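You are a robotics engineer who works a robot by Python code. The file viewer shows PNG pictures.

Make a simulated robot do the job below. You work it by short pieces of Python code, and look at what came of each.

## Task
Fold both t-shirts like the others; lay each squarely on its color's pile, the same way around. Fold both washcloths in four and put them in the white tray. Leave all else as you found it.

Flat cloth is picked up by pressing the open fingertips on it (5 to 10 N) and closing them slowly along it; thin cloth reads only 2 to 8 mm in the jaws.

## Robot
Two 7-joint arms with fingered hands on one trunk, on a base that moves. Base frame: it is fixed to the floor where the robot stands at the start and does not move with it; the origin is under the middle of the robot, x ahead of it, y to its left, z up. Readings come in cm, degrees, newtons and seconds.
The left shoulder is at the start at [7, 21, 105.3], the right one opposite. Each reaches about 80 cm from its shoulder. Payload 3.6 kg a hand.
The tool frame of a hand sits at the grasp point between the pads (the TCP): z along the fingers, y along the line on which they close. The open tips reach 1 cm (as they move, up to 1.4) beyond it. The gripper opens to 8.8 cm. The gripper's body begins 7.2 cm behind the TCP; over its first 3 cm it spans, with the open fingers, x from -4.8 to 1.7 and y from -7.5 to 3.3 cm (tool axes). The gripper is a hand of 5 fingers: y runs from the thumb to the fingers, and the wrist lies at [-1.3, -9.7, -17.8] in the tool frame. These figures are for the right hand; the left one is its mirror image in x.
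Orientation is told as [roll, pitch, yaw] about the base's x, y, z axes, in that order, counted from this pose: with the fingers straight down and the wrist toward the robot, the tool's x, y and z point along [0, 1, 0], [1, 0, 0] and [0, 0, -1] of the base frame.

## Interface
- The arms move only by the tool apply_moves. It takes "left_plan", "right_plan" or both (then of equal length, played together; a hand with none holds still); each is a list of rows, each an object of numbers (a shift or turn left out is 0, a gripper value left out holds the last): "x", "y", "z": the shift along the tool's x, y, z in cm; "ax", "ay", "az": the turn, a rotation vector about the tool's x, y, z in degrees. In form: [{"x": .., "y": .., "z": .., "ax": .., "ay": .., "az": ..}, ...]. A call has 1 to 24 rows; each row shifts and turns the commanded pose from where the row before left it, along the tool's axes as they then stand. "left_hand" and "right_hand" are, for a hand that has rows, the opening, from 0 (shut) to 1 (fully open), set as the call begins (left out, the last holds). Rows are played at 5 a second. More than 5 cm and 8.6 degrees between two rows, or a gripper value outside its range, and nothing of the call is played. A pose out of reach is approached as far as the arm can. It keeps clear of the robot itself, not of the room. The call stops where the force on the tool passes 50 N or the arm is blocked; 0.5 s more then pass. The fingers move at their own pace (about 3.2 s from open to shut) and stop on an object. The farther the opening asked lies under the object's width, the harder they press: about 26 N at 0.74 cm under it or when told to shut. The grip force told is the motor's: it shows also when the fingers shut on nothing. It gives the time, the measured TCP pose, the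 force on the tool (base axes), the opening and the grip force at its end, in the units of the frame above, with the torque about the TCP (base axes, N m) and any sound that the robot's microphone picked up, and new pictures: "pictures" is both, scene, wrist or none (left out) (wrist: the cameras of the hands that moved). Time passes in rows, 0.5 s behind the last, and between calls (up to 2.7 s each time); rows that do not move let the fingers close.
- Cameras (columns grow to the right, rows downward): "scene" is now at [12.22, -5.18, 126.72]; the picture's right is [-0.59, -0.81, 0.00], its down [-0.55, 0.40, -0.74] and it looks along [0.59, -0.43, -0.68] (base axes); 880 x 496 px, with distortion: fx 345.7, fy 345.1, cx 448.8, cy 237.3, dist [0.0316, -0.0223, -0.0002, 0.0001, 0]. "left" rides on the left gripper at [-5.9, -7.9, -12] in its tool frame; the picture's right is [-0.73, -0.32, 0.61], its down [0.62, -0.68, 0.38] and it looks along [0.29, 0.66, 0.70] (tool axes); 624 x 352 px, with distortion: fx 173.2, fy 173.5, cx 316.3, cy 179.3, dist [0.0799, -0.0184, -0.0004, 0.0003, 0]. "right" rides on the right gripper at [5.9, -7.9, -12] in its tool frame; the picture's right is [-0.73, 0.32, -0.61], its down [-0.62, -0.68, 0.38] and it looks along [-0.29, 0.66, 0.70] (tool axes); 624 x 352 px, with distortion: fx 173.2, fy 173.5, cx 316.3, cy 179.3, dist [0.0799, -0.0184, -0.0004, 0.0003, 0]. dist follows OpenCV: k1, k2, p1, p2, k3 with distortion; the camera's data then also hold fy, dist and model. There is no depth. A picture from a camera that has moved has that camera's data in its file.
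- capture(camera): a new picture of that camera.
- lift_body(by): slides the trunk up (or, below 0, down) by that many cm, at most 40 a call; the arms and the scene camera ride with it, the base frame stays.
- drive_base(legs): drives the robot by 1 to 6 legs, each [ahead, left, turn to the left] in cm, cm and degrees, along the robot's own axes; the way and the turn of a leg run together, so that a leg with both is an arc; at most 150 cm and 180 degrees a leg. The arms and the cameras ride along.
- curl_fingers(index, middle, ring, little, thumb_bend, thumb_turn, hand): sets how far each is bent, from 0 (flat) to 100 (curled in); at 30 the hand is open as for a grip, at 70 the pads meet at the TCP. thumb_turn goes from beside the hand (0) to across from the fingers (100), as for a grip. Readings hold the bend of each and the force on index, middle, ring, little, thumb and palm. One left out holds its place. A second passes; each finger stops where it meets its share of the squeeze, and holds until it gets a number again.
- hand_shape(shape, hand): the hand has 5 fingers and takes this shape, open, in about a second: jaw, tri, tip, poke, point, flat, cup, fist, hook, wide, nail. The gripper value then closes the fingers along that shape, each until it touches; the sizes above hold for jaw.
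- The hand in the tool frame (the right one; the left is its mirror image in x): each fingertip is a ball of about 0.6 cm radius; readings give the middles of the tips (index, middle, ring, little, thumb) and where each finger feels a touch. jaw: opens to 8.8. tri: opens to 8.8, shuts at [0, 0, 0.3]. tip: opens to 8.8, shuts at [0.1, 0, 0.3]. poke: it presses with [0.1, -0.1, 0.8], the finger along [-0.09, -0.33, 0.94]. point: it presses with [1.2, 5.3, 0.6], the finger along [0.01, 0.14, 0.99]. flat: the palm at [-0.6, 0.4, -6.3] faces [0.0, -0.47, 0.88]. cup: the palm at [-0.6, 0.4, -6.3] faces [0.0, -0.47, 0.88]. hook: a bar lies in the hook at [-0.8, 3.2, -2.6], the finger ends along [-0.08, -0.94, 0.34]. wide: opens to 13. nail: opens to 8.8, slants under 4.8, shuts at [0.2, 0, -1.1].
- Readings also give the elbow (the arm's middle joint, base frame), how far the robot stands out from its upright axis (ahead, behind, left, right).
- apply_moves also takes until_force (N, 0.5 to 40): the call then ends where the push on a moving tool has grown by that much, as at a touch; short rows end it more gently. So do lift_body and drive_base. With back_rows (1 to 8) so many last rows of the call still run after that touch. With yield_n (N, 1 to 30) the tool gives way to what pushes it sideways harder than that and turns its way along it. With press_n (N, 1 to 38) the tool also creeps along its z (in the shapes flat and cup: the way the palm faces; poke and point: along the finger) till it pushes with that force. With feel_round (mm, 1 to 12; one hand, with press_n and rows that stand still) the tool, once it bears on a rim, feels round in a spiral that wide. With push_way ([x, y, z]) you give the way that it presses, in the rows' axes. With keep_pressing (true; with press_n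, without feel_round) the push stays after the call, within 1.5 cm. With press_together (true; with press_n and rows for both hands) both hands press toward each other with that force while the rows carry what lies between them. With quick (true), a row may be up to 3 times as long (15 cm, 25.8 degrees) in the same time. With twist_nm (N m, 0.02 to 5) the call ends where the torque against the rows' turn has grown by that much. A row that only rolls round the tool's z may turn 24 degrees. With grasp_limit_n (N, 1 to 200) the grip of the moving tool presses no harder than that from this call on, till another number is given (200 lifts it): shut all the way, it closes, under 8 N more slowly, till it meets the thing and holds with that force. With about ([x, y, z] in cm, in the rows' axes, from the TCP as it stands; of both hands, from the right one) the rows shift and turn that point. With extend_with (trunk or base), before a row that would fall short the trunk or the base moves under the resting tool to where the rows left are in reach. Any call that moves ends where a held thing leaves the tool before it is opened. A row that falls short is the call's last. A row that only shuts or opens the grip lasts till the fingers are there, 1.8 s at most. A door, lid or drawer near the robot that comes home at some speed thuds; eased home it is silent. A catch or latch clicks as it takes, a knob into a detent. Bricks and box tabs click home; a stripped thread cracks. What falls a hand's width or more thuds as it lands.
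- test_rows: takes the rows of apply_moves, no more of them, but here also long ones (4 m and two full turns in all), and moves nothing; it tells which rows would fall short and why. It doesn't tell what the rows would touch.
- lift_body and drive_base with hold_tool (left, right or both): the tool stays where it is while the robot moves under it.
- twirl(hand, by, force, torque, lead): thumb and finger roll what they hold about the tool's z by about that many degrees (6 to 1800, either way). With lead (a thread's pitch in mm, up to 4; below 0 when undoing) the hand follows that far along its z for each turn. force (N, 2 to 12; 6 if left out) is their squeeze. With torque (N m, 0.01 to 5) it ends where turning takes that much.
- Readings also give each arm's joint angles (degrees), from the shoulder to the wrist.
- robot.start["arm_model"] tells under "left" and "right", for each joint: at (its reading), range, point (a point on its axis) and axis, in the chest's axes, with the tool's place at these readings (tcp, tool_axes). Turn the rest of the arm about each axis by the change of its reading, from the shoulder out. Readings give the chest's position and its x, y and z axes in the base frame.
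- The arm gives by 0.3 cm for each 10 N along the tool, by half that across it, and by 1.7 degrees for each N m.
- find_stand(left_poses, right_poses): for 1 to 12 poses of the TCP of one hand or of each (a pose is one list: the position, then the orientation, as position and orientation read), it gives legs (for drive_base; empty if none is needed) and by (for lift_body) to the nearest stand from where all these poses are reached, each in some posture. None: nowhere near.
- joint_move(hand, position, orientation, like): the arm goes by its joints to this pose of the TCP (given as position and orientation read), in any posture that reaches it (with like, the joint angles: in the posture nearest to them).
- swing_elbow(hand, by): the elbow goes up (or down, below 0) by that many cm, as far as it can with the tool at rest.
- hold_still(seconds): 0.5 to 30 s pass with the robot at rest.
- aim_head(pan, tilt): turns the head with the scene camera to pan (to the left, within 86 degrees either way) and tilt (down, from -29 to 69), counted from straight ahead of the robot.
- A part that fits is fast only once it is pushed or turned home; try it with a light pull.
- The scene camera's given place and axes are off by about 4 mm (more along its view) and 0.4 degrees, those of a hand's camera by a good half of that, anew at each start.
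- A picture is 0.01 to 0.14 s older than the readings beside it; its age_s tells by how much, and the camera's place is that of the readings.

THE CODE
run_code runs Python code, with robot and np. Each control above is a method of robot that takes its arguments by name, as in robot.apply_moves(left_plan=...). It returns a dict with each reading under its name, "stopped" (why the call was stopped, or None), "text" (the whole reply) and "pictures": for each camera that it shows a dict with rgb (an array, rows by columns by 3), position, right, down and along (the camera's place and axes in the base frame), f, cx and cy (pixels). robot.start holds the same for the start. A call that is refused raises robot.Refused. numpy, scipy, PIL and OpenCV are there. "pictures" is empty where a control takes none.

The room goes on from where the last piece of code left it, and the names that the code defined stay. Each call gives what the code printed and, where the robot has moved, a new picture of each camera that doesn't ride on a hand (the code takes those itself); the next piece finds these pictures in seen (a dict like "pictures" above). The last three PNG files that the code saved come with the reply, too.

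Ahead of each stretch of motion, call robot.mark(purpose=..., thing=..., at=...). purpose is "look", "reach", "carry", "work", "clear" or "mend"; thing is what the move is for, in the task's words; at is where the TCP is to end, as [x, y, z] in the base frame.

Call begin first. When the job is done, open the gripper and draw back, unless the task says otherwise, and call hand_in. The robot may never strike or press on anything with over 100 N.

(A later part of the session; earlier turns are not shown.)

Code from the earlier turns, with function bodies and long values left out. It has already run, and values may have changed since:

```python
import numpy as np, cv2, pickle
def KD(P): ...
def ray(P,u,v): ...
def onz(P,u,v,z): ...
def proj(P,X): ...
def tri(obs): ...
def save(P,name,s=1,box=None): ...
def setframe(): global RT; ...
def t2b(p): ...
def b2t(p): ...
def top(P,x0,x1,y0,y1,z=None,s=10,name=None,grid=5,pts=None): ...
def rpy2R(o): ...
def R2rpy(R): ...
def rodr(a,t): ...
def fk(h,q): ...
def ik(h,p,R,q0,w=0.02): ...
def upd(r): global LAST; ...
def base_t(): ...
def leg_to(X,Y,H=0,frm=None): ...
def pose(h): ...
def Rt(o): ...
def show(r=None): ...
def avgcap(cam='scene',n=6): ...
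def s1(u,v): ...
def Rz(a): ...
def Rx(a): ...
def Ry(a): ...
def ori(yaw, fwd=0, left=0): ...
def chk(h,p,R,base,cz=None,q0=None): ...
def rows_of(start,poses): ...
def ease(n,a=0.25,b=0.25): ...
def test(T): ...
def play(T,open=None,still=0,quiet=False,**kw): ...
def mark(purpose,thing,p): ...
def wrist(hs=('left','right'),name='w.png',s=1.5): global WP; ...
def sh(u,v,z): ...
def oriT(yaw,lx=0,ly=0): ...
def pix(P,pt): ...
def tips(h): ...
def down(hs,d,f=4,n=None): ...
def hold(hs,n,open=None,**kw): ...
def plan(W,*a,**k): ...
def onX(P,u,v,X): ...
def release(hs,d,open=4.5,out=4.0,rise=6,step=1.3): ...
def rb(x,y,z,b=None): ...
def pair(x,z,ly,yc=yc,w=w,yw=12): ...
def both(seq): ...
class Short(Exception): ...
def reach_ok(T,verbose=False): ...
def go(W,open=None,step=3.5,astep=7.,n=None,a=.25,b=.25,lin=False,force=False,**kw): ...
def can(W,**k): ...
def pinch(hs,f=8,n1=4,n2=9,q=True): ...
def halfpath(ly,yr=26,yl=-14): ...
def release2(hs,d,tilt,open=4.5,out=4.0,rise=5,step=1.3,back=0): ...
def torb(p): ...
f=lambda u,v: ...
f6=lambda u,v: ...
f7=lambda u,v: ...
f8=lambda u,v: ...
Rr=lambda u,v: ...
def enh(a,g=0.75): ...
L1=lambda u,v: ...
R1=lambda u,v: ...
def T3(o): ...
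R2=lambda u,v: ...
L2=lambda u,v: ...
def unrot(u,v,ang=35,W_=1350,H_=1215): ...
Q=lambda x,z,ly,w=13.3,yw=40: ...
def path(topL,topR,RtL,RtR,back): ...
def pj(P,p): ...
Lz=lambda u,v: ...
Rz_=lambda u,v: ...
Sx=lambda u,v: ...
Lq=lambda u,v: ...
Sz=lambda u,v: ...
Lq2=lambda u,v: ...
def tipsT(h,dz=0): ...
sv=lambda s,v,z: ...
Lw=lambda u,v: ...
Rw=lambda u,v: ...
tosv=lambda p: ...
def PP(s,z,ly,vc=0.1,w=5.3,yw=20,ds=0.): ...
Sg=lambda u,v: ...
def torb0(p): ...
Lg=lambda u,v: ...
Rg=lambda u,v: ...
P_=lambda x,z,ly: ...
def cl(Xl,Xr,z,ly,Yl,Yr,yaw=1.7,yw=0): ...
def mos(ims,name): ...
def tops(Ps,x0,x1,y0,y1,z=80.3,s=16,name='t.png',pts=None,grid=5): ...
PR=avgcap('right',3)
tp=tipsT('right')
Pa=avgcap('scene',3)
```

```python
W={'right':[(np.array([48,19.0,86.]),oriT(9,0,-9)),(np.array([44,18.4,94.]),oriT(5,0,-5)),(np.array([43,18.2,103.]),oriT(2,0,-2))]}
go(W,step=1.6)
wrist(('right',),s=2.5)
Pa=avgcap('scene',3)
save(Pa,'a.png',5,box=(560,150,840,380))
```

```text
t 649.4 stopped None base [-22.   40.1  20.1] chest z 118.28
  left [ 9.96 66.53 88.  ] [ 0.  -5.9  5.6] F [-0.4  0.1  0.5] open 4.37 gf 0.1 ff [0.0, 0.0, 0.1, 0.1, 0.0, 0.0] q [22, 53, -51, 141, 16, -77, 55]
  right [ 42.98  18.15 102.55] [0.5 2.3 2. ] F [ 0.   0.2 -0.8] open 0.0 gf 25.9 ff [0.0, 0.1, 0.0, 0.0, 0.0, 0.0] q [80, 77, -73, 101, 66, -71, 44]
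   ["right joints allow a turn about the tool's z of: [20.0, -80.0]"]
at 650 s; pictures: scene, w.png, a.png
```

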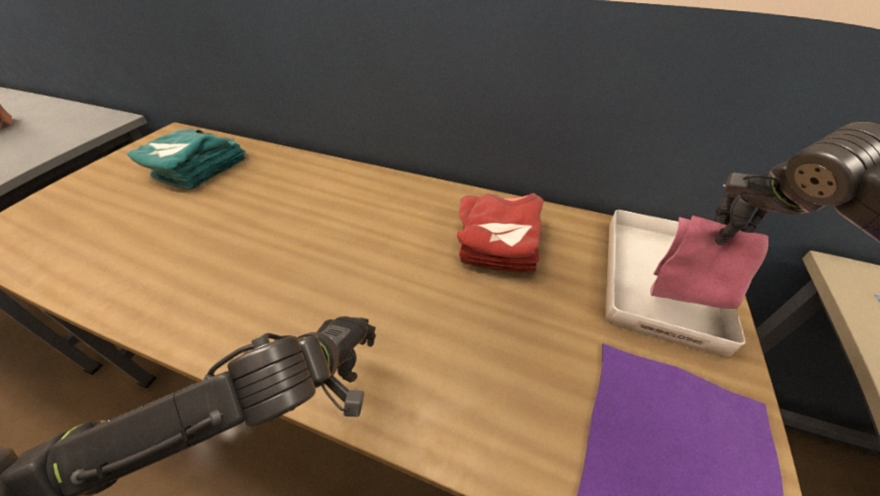

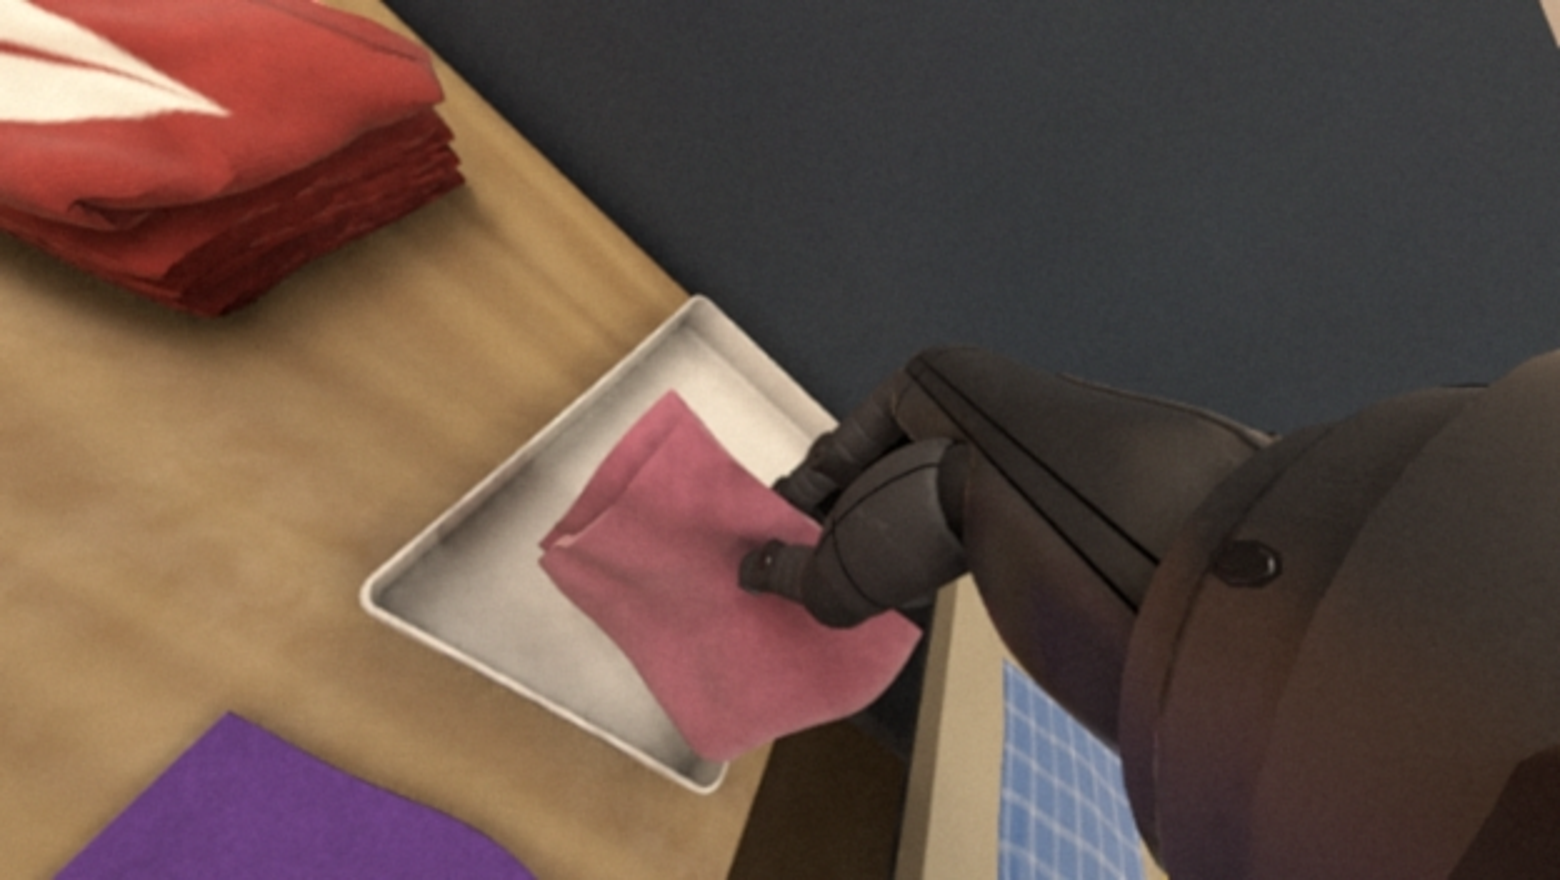

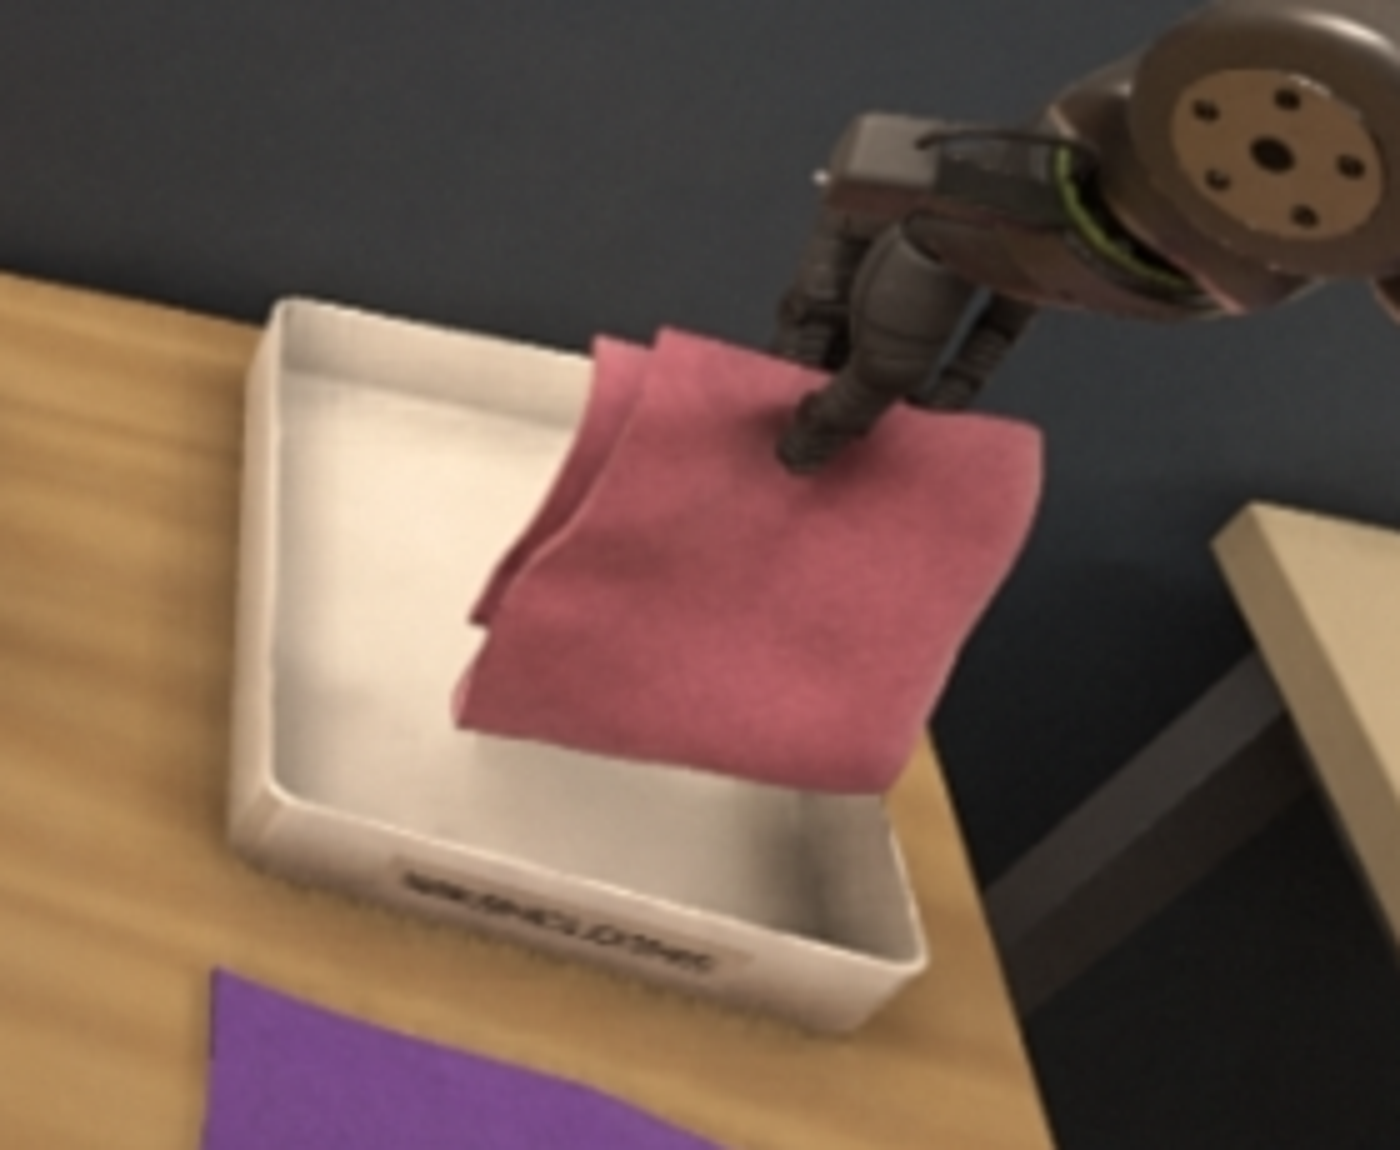

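```python
mark('look','pink washcloth',(41,22,102))
W={'right':[(np.array([42.3,19.5,102.5]),oriT(45,0,2)),(np.array([41,22,102.]),oriT(100,0,0))]}
print(can(W,astep=6))
go(W,astep=6)
wrist(('right',),s=2.5)
Pa=avgcap('scene',6)
save(Pa,'a.png',6,box=(600,160,820,360))
```

```text
20 rows: every row is in reach
True
t 654.5 stopped None base [-22.   40.1  20.1] chest z 118.53
  left [ 9.96 66.53 88.  ] [-0.1 -5.9  5.6] F [-0.4  0.4  0.2] open 4.37 gf 0.1 ff [0.0, 0.1, 0.0, 0.1, 0.0, 0.0] q [22, 53, -51, 141, 16, -76, 55]
  right [ 41.04  21.99 101.98] [ -0.2   0.3 100.1] F [ 0.4  0.1 -0.5] open 0.0 gf 25.9 ff [0.0, 0.0, 0.1, 0.0, 0.0, 0.0] q [98, 64, -99, 68, 130, -81, -80]
   ["right joints allow a turn about the tool's z of: [150.0, 0.0]"]
at 655 s; pictures: scene, w.png, a.png
```

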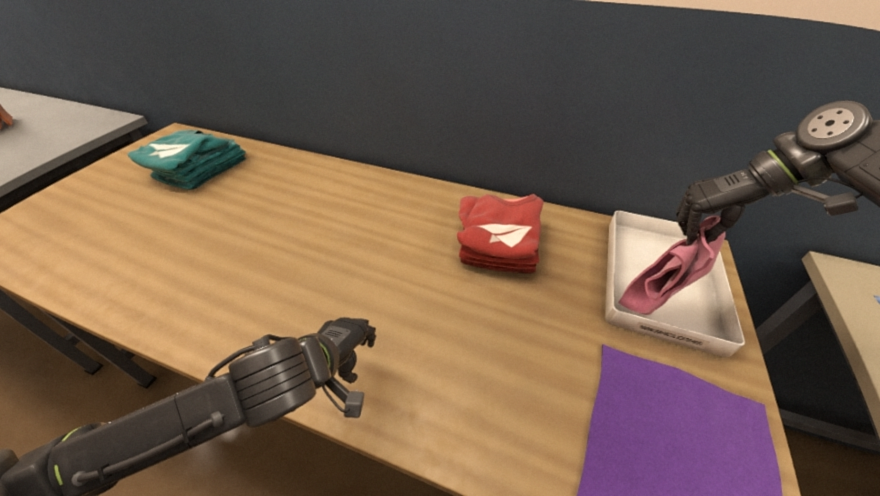

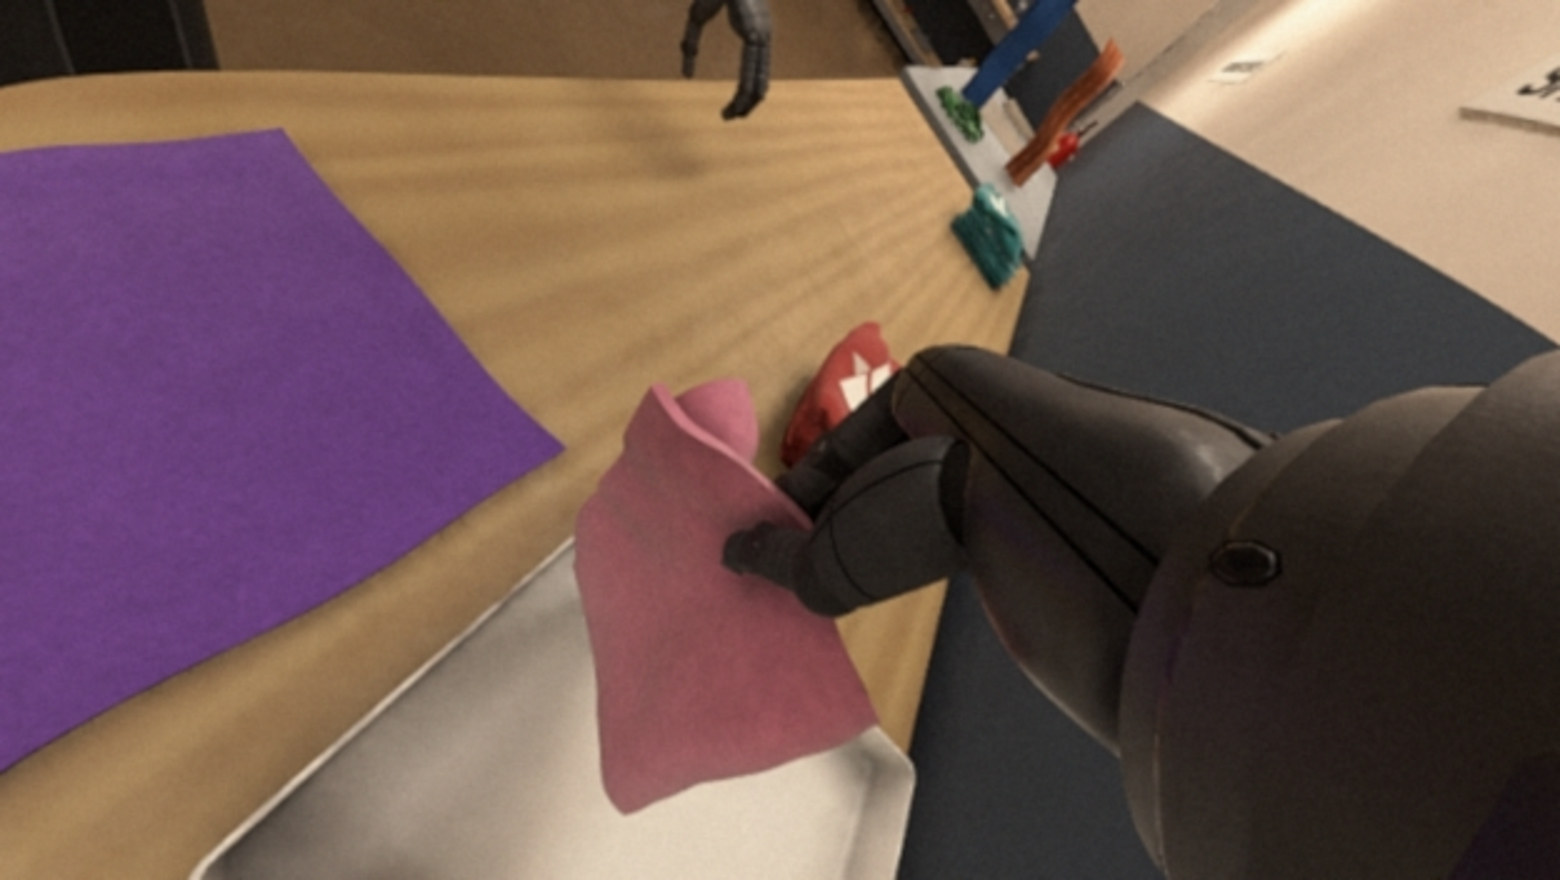

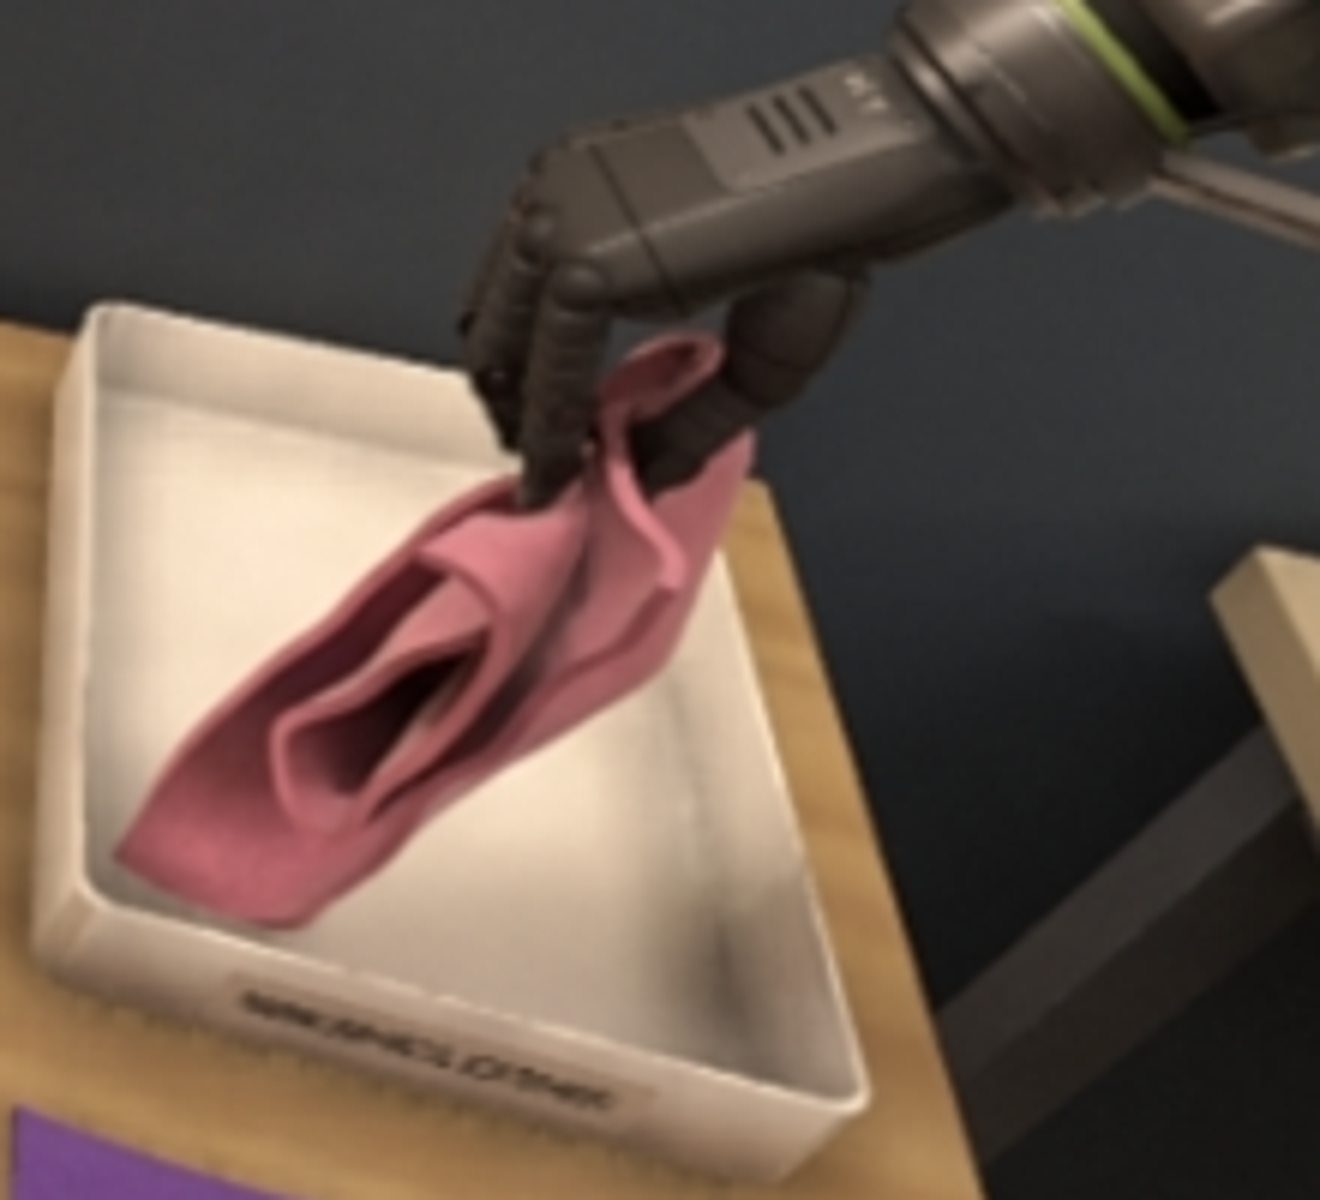

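```python
mark('mend','pink washcloth',(55.5,18,83.3))
W={'right':[(np.array([47,20,102.]),oriT(60,0,4)),(np.array([57,18.5,99.5]),oriT(20,0,12)),(np.array([64.5,18,95.]),oriT(0,0,18))]}
go(W,astep=6,step=2.5)
wrist(('right',),s=2.5)
Pa=avgcap('scene',3)
save(Pa,'a.png',5,box=(560,130,820,360))
```

```text
t 660.0 stopped None base [-22.   40.1  20.1] chest z 118.27
  left [ 9.95 66.55 88.  ] [-0.1 -5.9  5.6] F [-0.7  0.   0.3] open 4.37 gf 0.1 ff [0.0, 0.1, 0.1, 0.0, 0.1, 0.0] q [22, 53, -51, 141, 16, -77, 55]
  right [64.56 17.95 94.97] [ -0.1 -17.8   0.2] F [ 0.6  0.7 -0.3] open 0.0 gf 25.9 ff [0.1, 0.0, 0.1, 0.1, 0.0, 0.0] q [89, 40, -120, 34, 93, -20, 28]
   ["right joints allow a turn about the tool's z of: [0.0, 0.0]"]
at 661 s; pictures: scene, w.png, a.png
```

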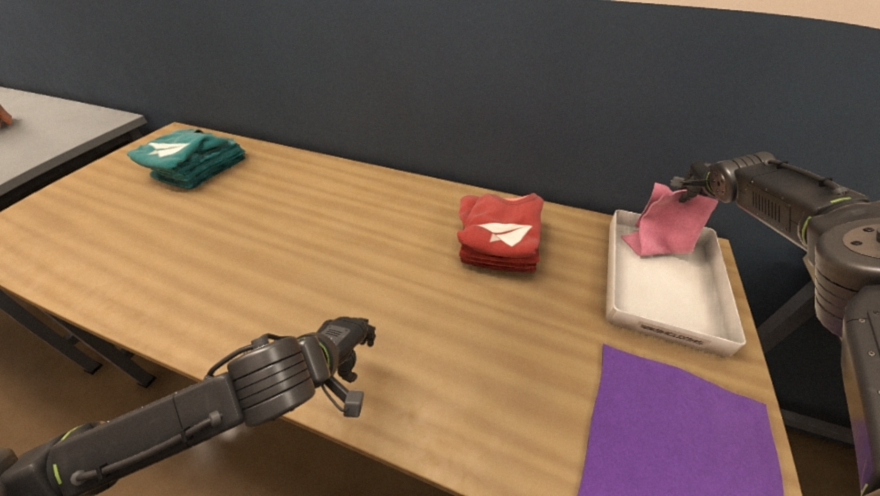

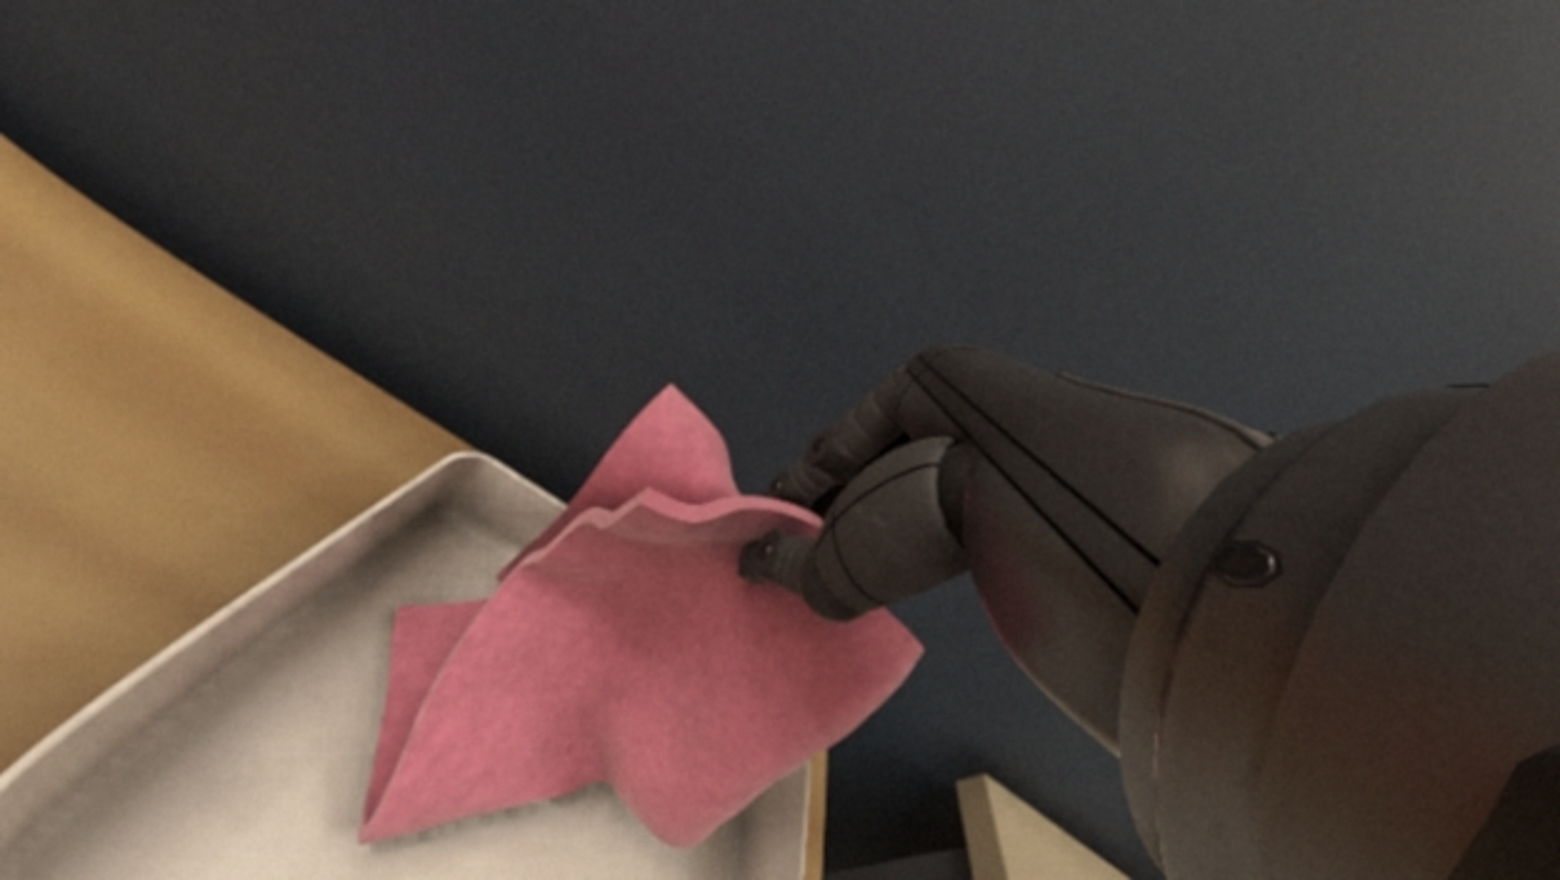

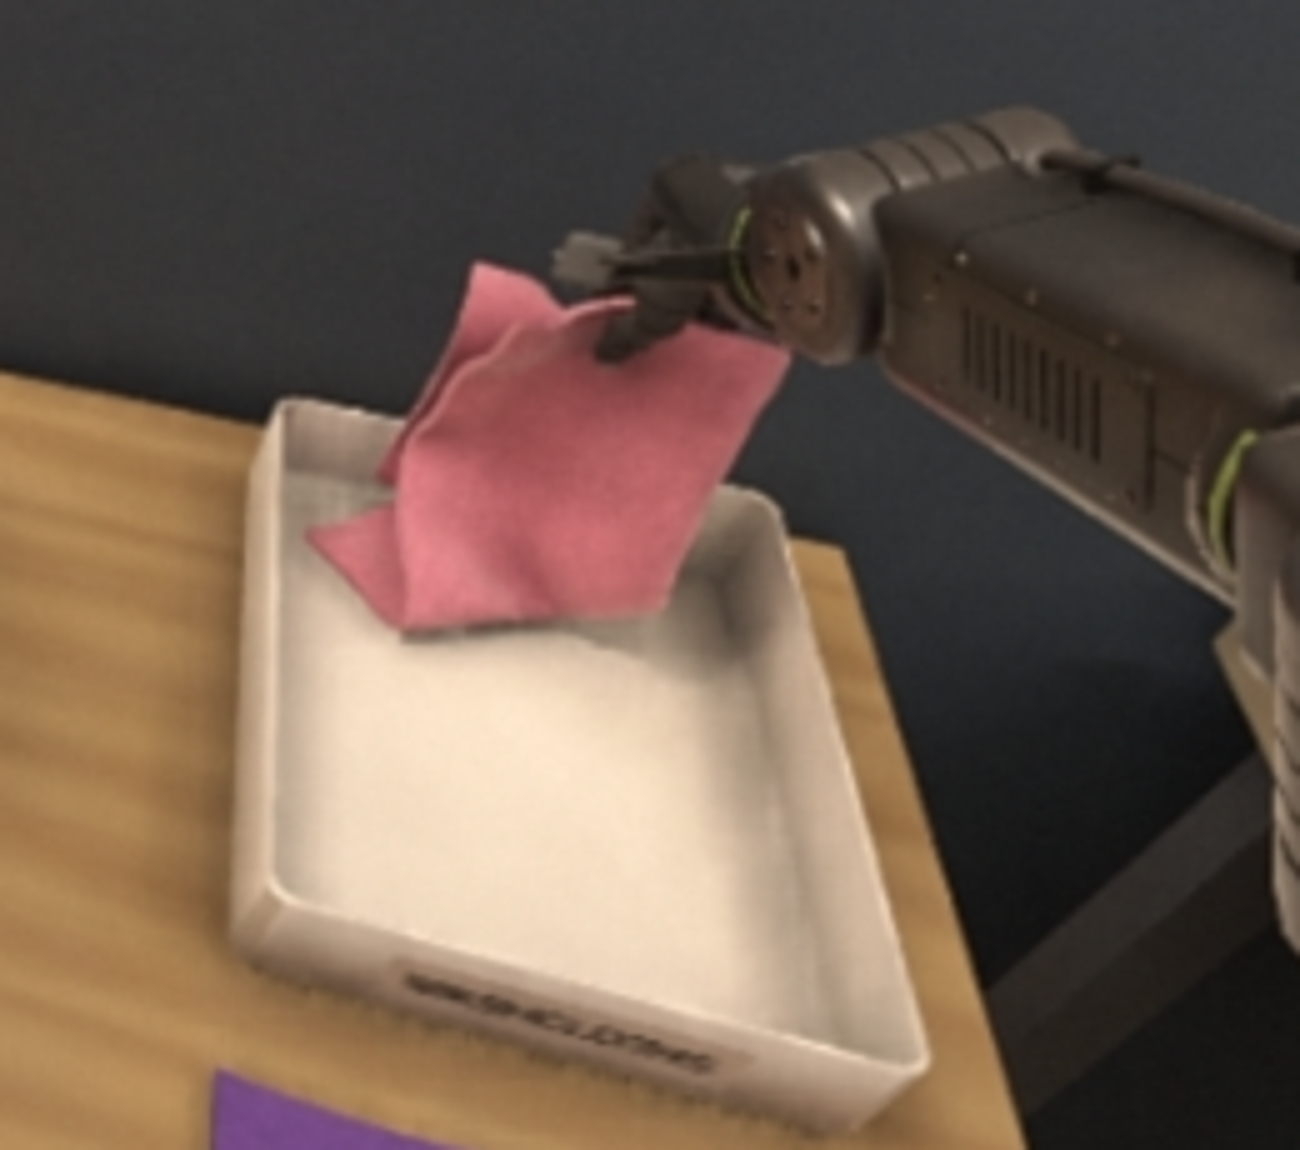

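```python
W={'right':[(np.array([61,18.3,100.]),oriT(10,0,16)),(np.array([52,20,105.5]),oriT(35,0,14)),(np.array([42,23,107.]),oriT(70,0,12))]}
go(W,astep=6,step=2.5)
wrist(('right',),s=2.5)
Pa=avgcap('scene',6)
save(Pa,'a.png',5,box=(590,130,850,380))
```

```text
t 664.3 stopped None base [-22.   40.1  20.1] chest z 118.27
  left [ 9.96 66.52 88.  ] [ 0.  -5.9  5.6] F [-0.8  0.2  0.6] open 4.37 gf 0.0 ff [0.0, 0.1, 0.0, 0.0, 0.1, 0.0] q [22, 53, -51, 141, 16, -77, 55]
  right [ 41.91  22.99 106.95] [  0.1 -12.3  69.6] F [ 0.9  0.3 -0.4] open 0.0 gf 25.2 ff [0.1, 0.0, 0.0, 0.0, 0.1, 0.1] q [101, 76, -96, 84, 128, -59, -50]
   ["right joints allow a turn about the tool's z of: [140.0, -30.0]"]
at 665 s; pictures: scene, w.png, a.png
```

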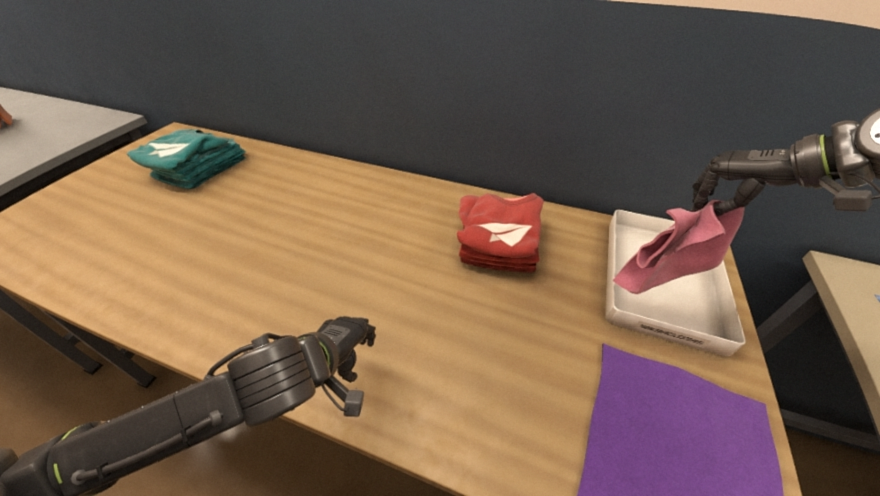

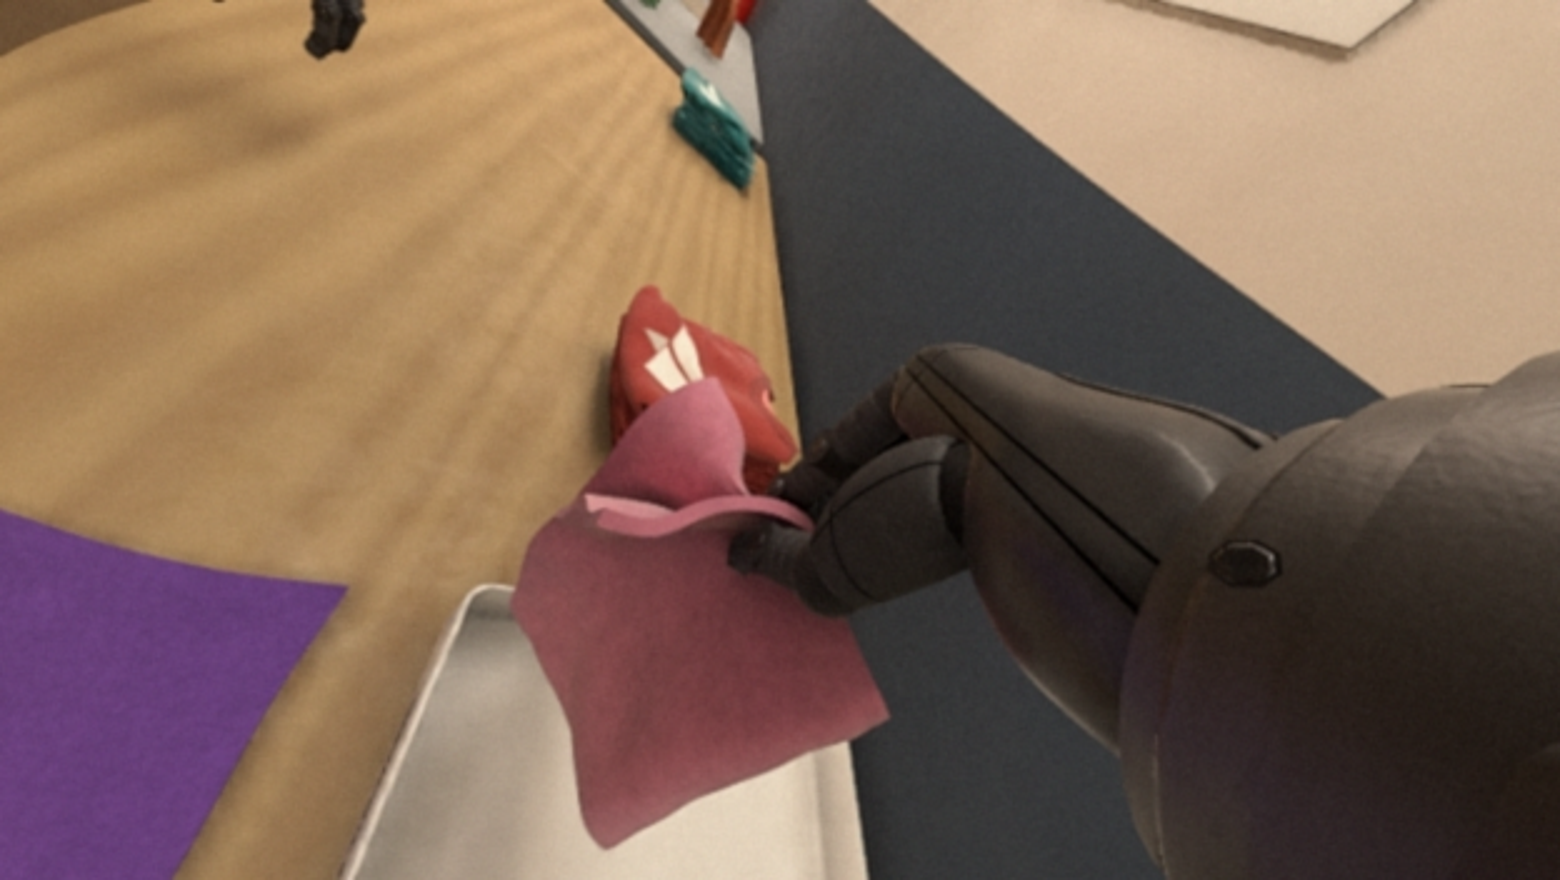

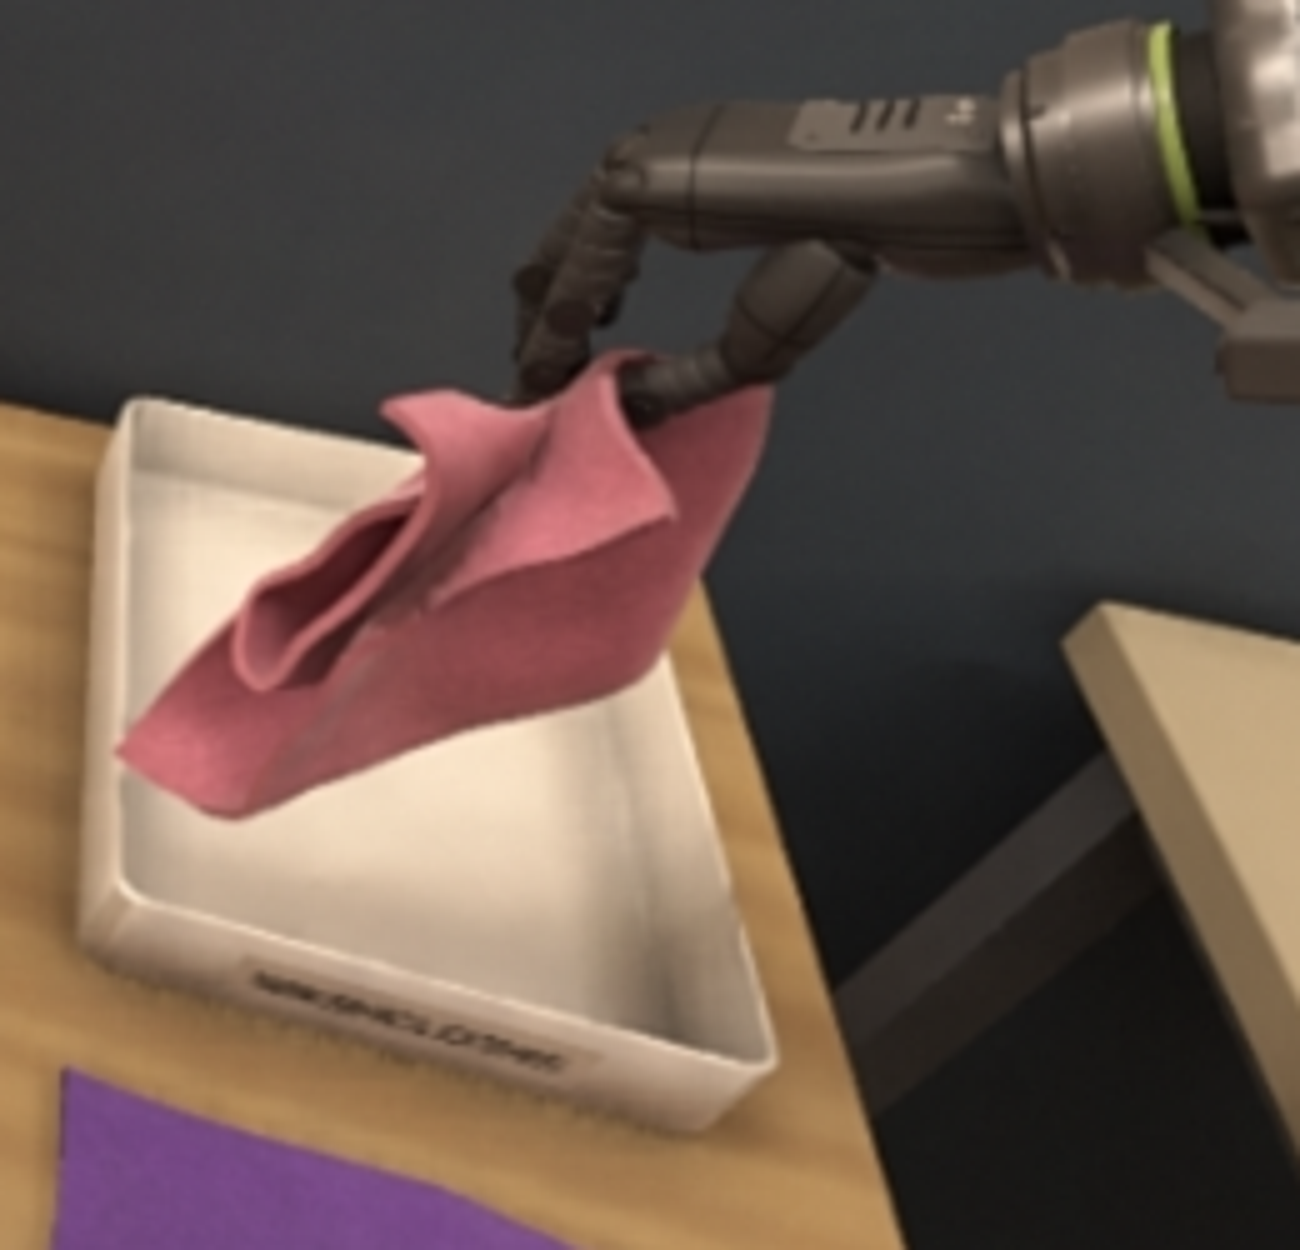

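```python
mark('mend','pink washcloth',(43,17.6,83.3))
W={'right':[(np.array([52,20,104.5]),oriT(35,0,10)),(np.array([61,17.8,99.5]),oriT(2,0,10))]}
go(W,astep=6,step=2.5,quiet=True,b=.15)
W={'right':[(np.array([60,17.6,96.5]),oriT(0,0,10)),(np.array([55,17.6,92.5]),oriT(0,0,10)),(np.array([49,17.6,87.5]),oriT(0,0,12)),(np.array([45.5,17.6,85.0]),oriT(0,0,14))]}
go(W,step=1.3,a=.15)
wrist(('right',),s=2.5)
Pa=avgcap('scene',3)
save(Pa,'a.png',5,box=(560,180,820,380))
```

```text
t 672.6 stopped None base [-22.   40.1  20.1] chest z 118.28
  left [ 9.96 66.53 88.  ] [-0.1 -5.9  5.6] F [-0.5  0.1  0. ] open 4.37 gf 0.0 ff [0.1, 0.0, 0.0, 0.1, 0.0, 0.2] q [22, 53, -51, 141, 16, -77, 55]
  right [45.45 17.6  84.96] [ -0.  -13.5  -0.2] F [0.6 0.5 0.2] open 0.0 gf 26.0 ff [0.0, 0.0, 0.0, 0.0, 0.0, 0.1] q [84, 71, -117, 96, 19, -39, 94]
   ["right joints allow a turn about the tool's z of: [140.0, -40.0]"]
at 673 s; pictures: scene, w.png, a.png
```

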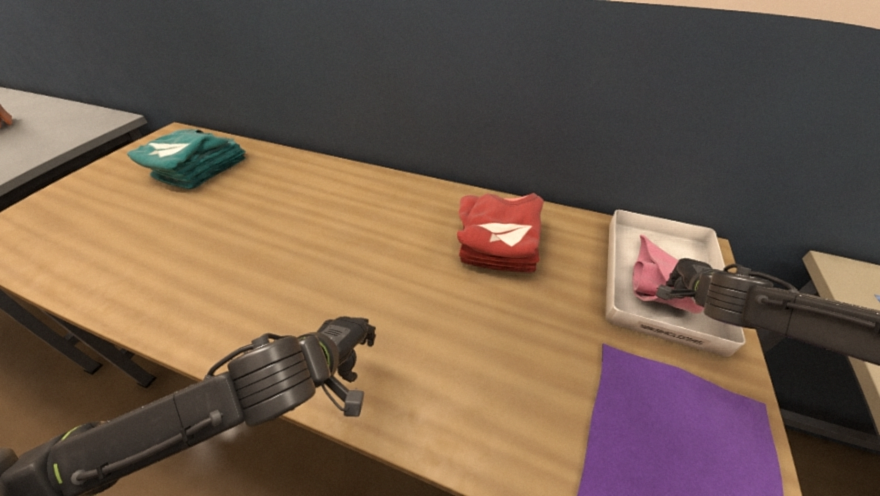

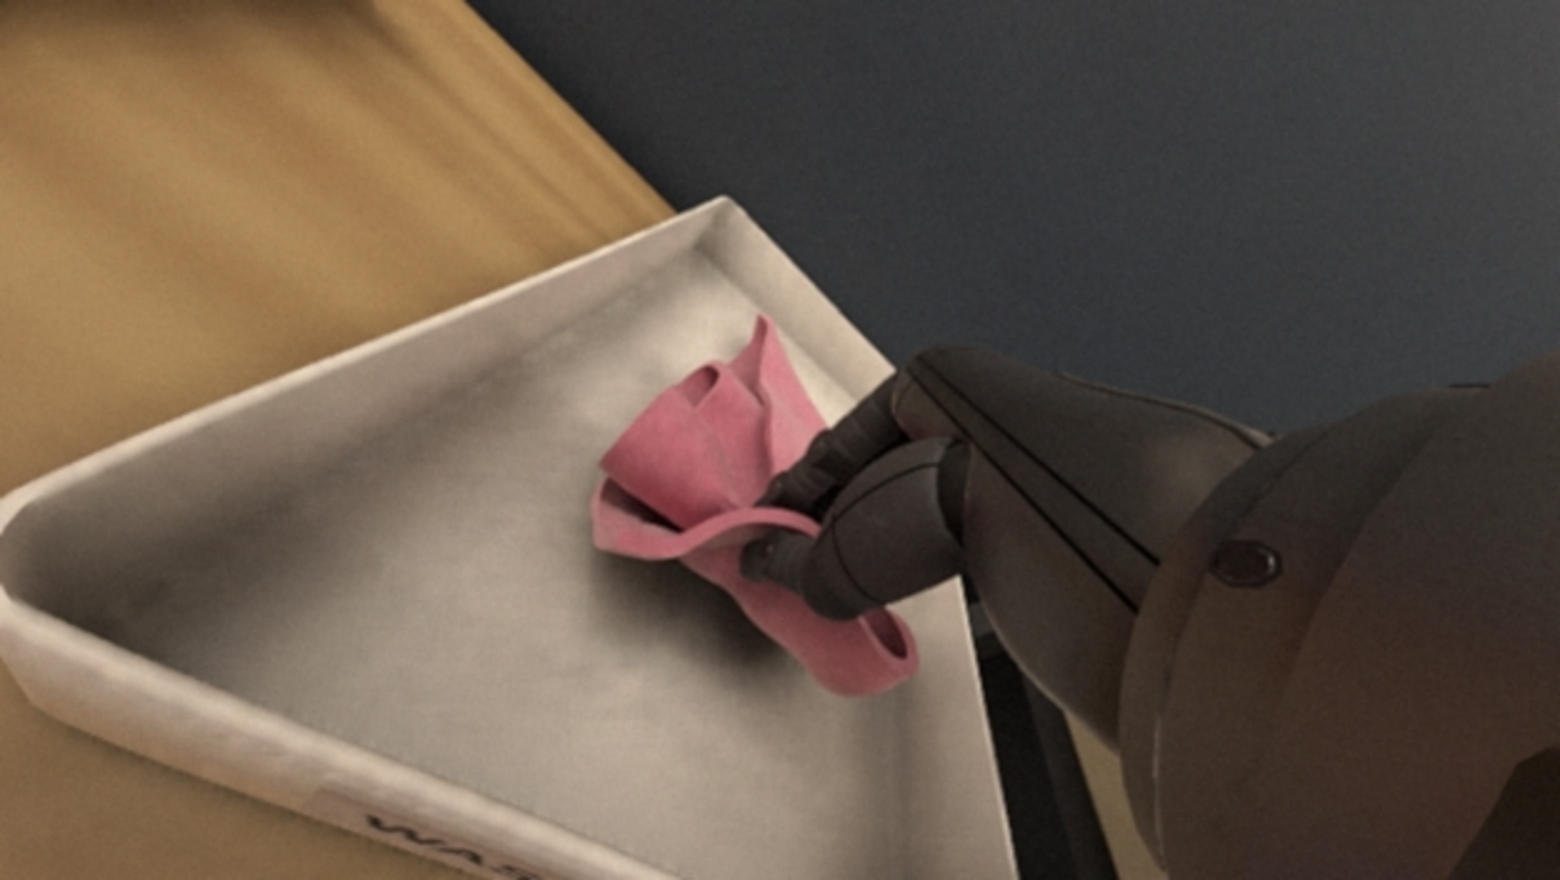

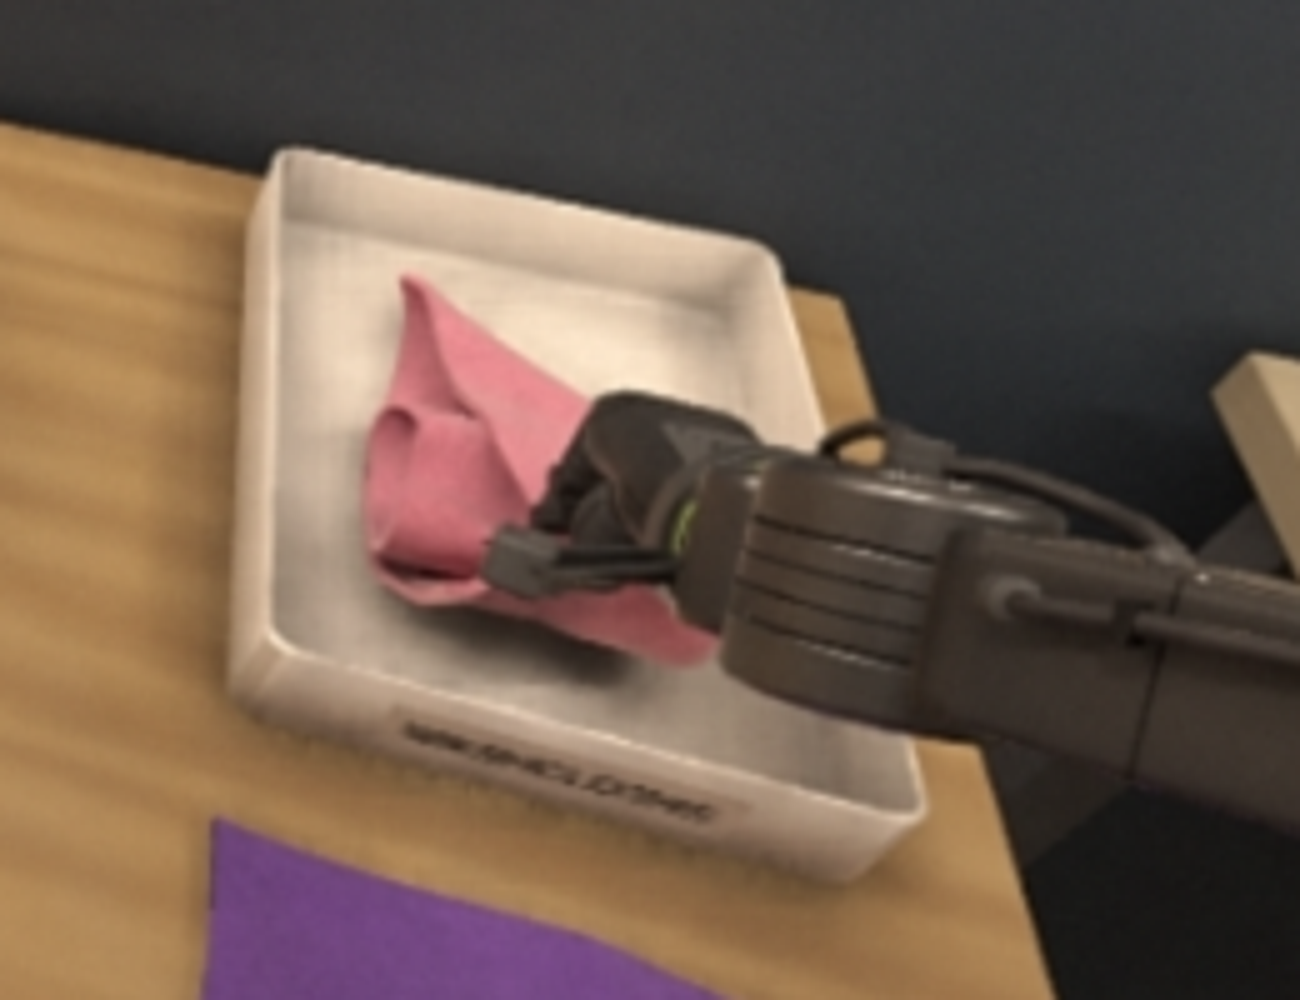

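```python
go({'right':[(np.array([43.8,17.6,83.6]),oriT(0,0,14))]},step=.7,quiet=True)
W={'right':[(np.array([43.4,17.6,83.6]),oriT(0,0,12)),(np.array([42.2,17.6,83.8]),oriT(0,0,8)),(np.array([41.0,17.6,85.2]),oriT(0,0,4)),(np.array([41,15.0,94]),oriT(0,0,0))]}
go(W,open=3.2,step=.9,a=.55,b=.12)
wrist(('right',),s=2.5)
Pa=avgcap('scene',4)
save(Pa,'a.png',6,box=(590,190,790,370))
PR=avgcap('right',4)
tops([PR,Pa],34,70,5,32,z=82,s=22,grid=5)
```

```text
t 678.0 stopped None base [-22.   40.1  20.1] chest z 118.31
  left [ 9.96 66.53 88.  ] [ 0.  -5.9  5.6] F [-0.4 -0.1  0.3] open 4.37 gf 0.0 ff [0.0, 0.0, 0.1, 0.0, 0.0, 0.0] q [22, 53, -51, 141, 16, -77, 55]
  right [40.95 14.95 93.99] [-0.2 -0.4  0.1] F [ 0.   0.1 -0.3] open 3.26 gf 0.1 ff [0.1, 0.1, 0.0, 0.0, 0.0, 0.0] q [102, 83, -115, 106, 56, -52, 57]
   ["right joints allow a turn about the tool's z of: [70.0, -100.0]"]
at 678 s; pictures: scene, w.png, a.png, t.png
```

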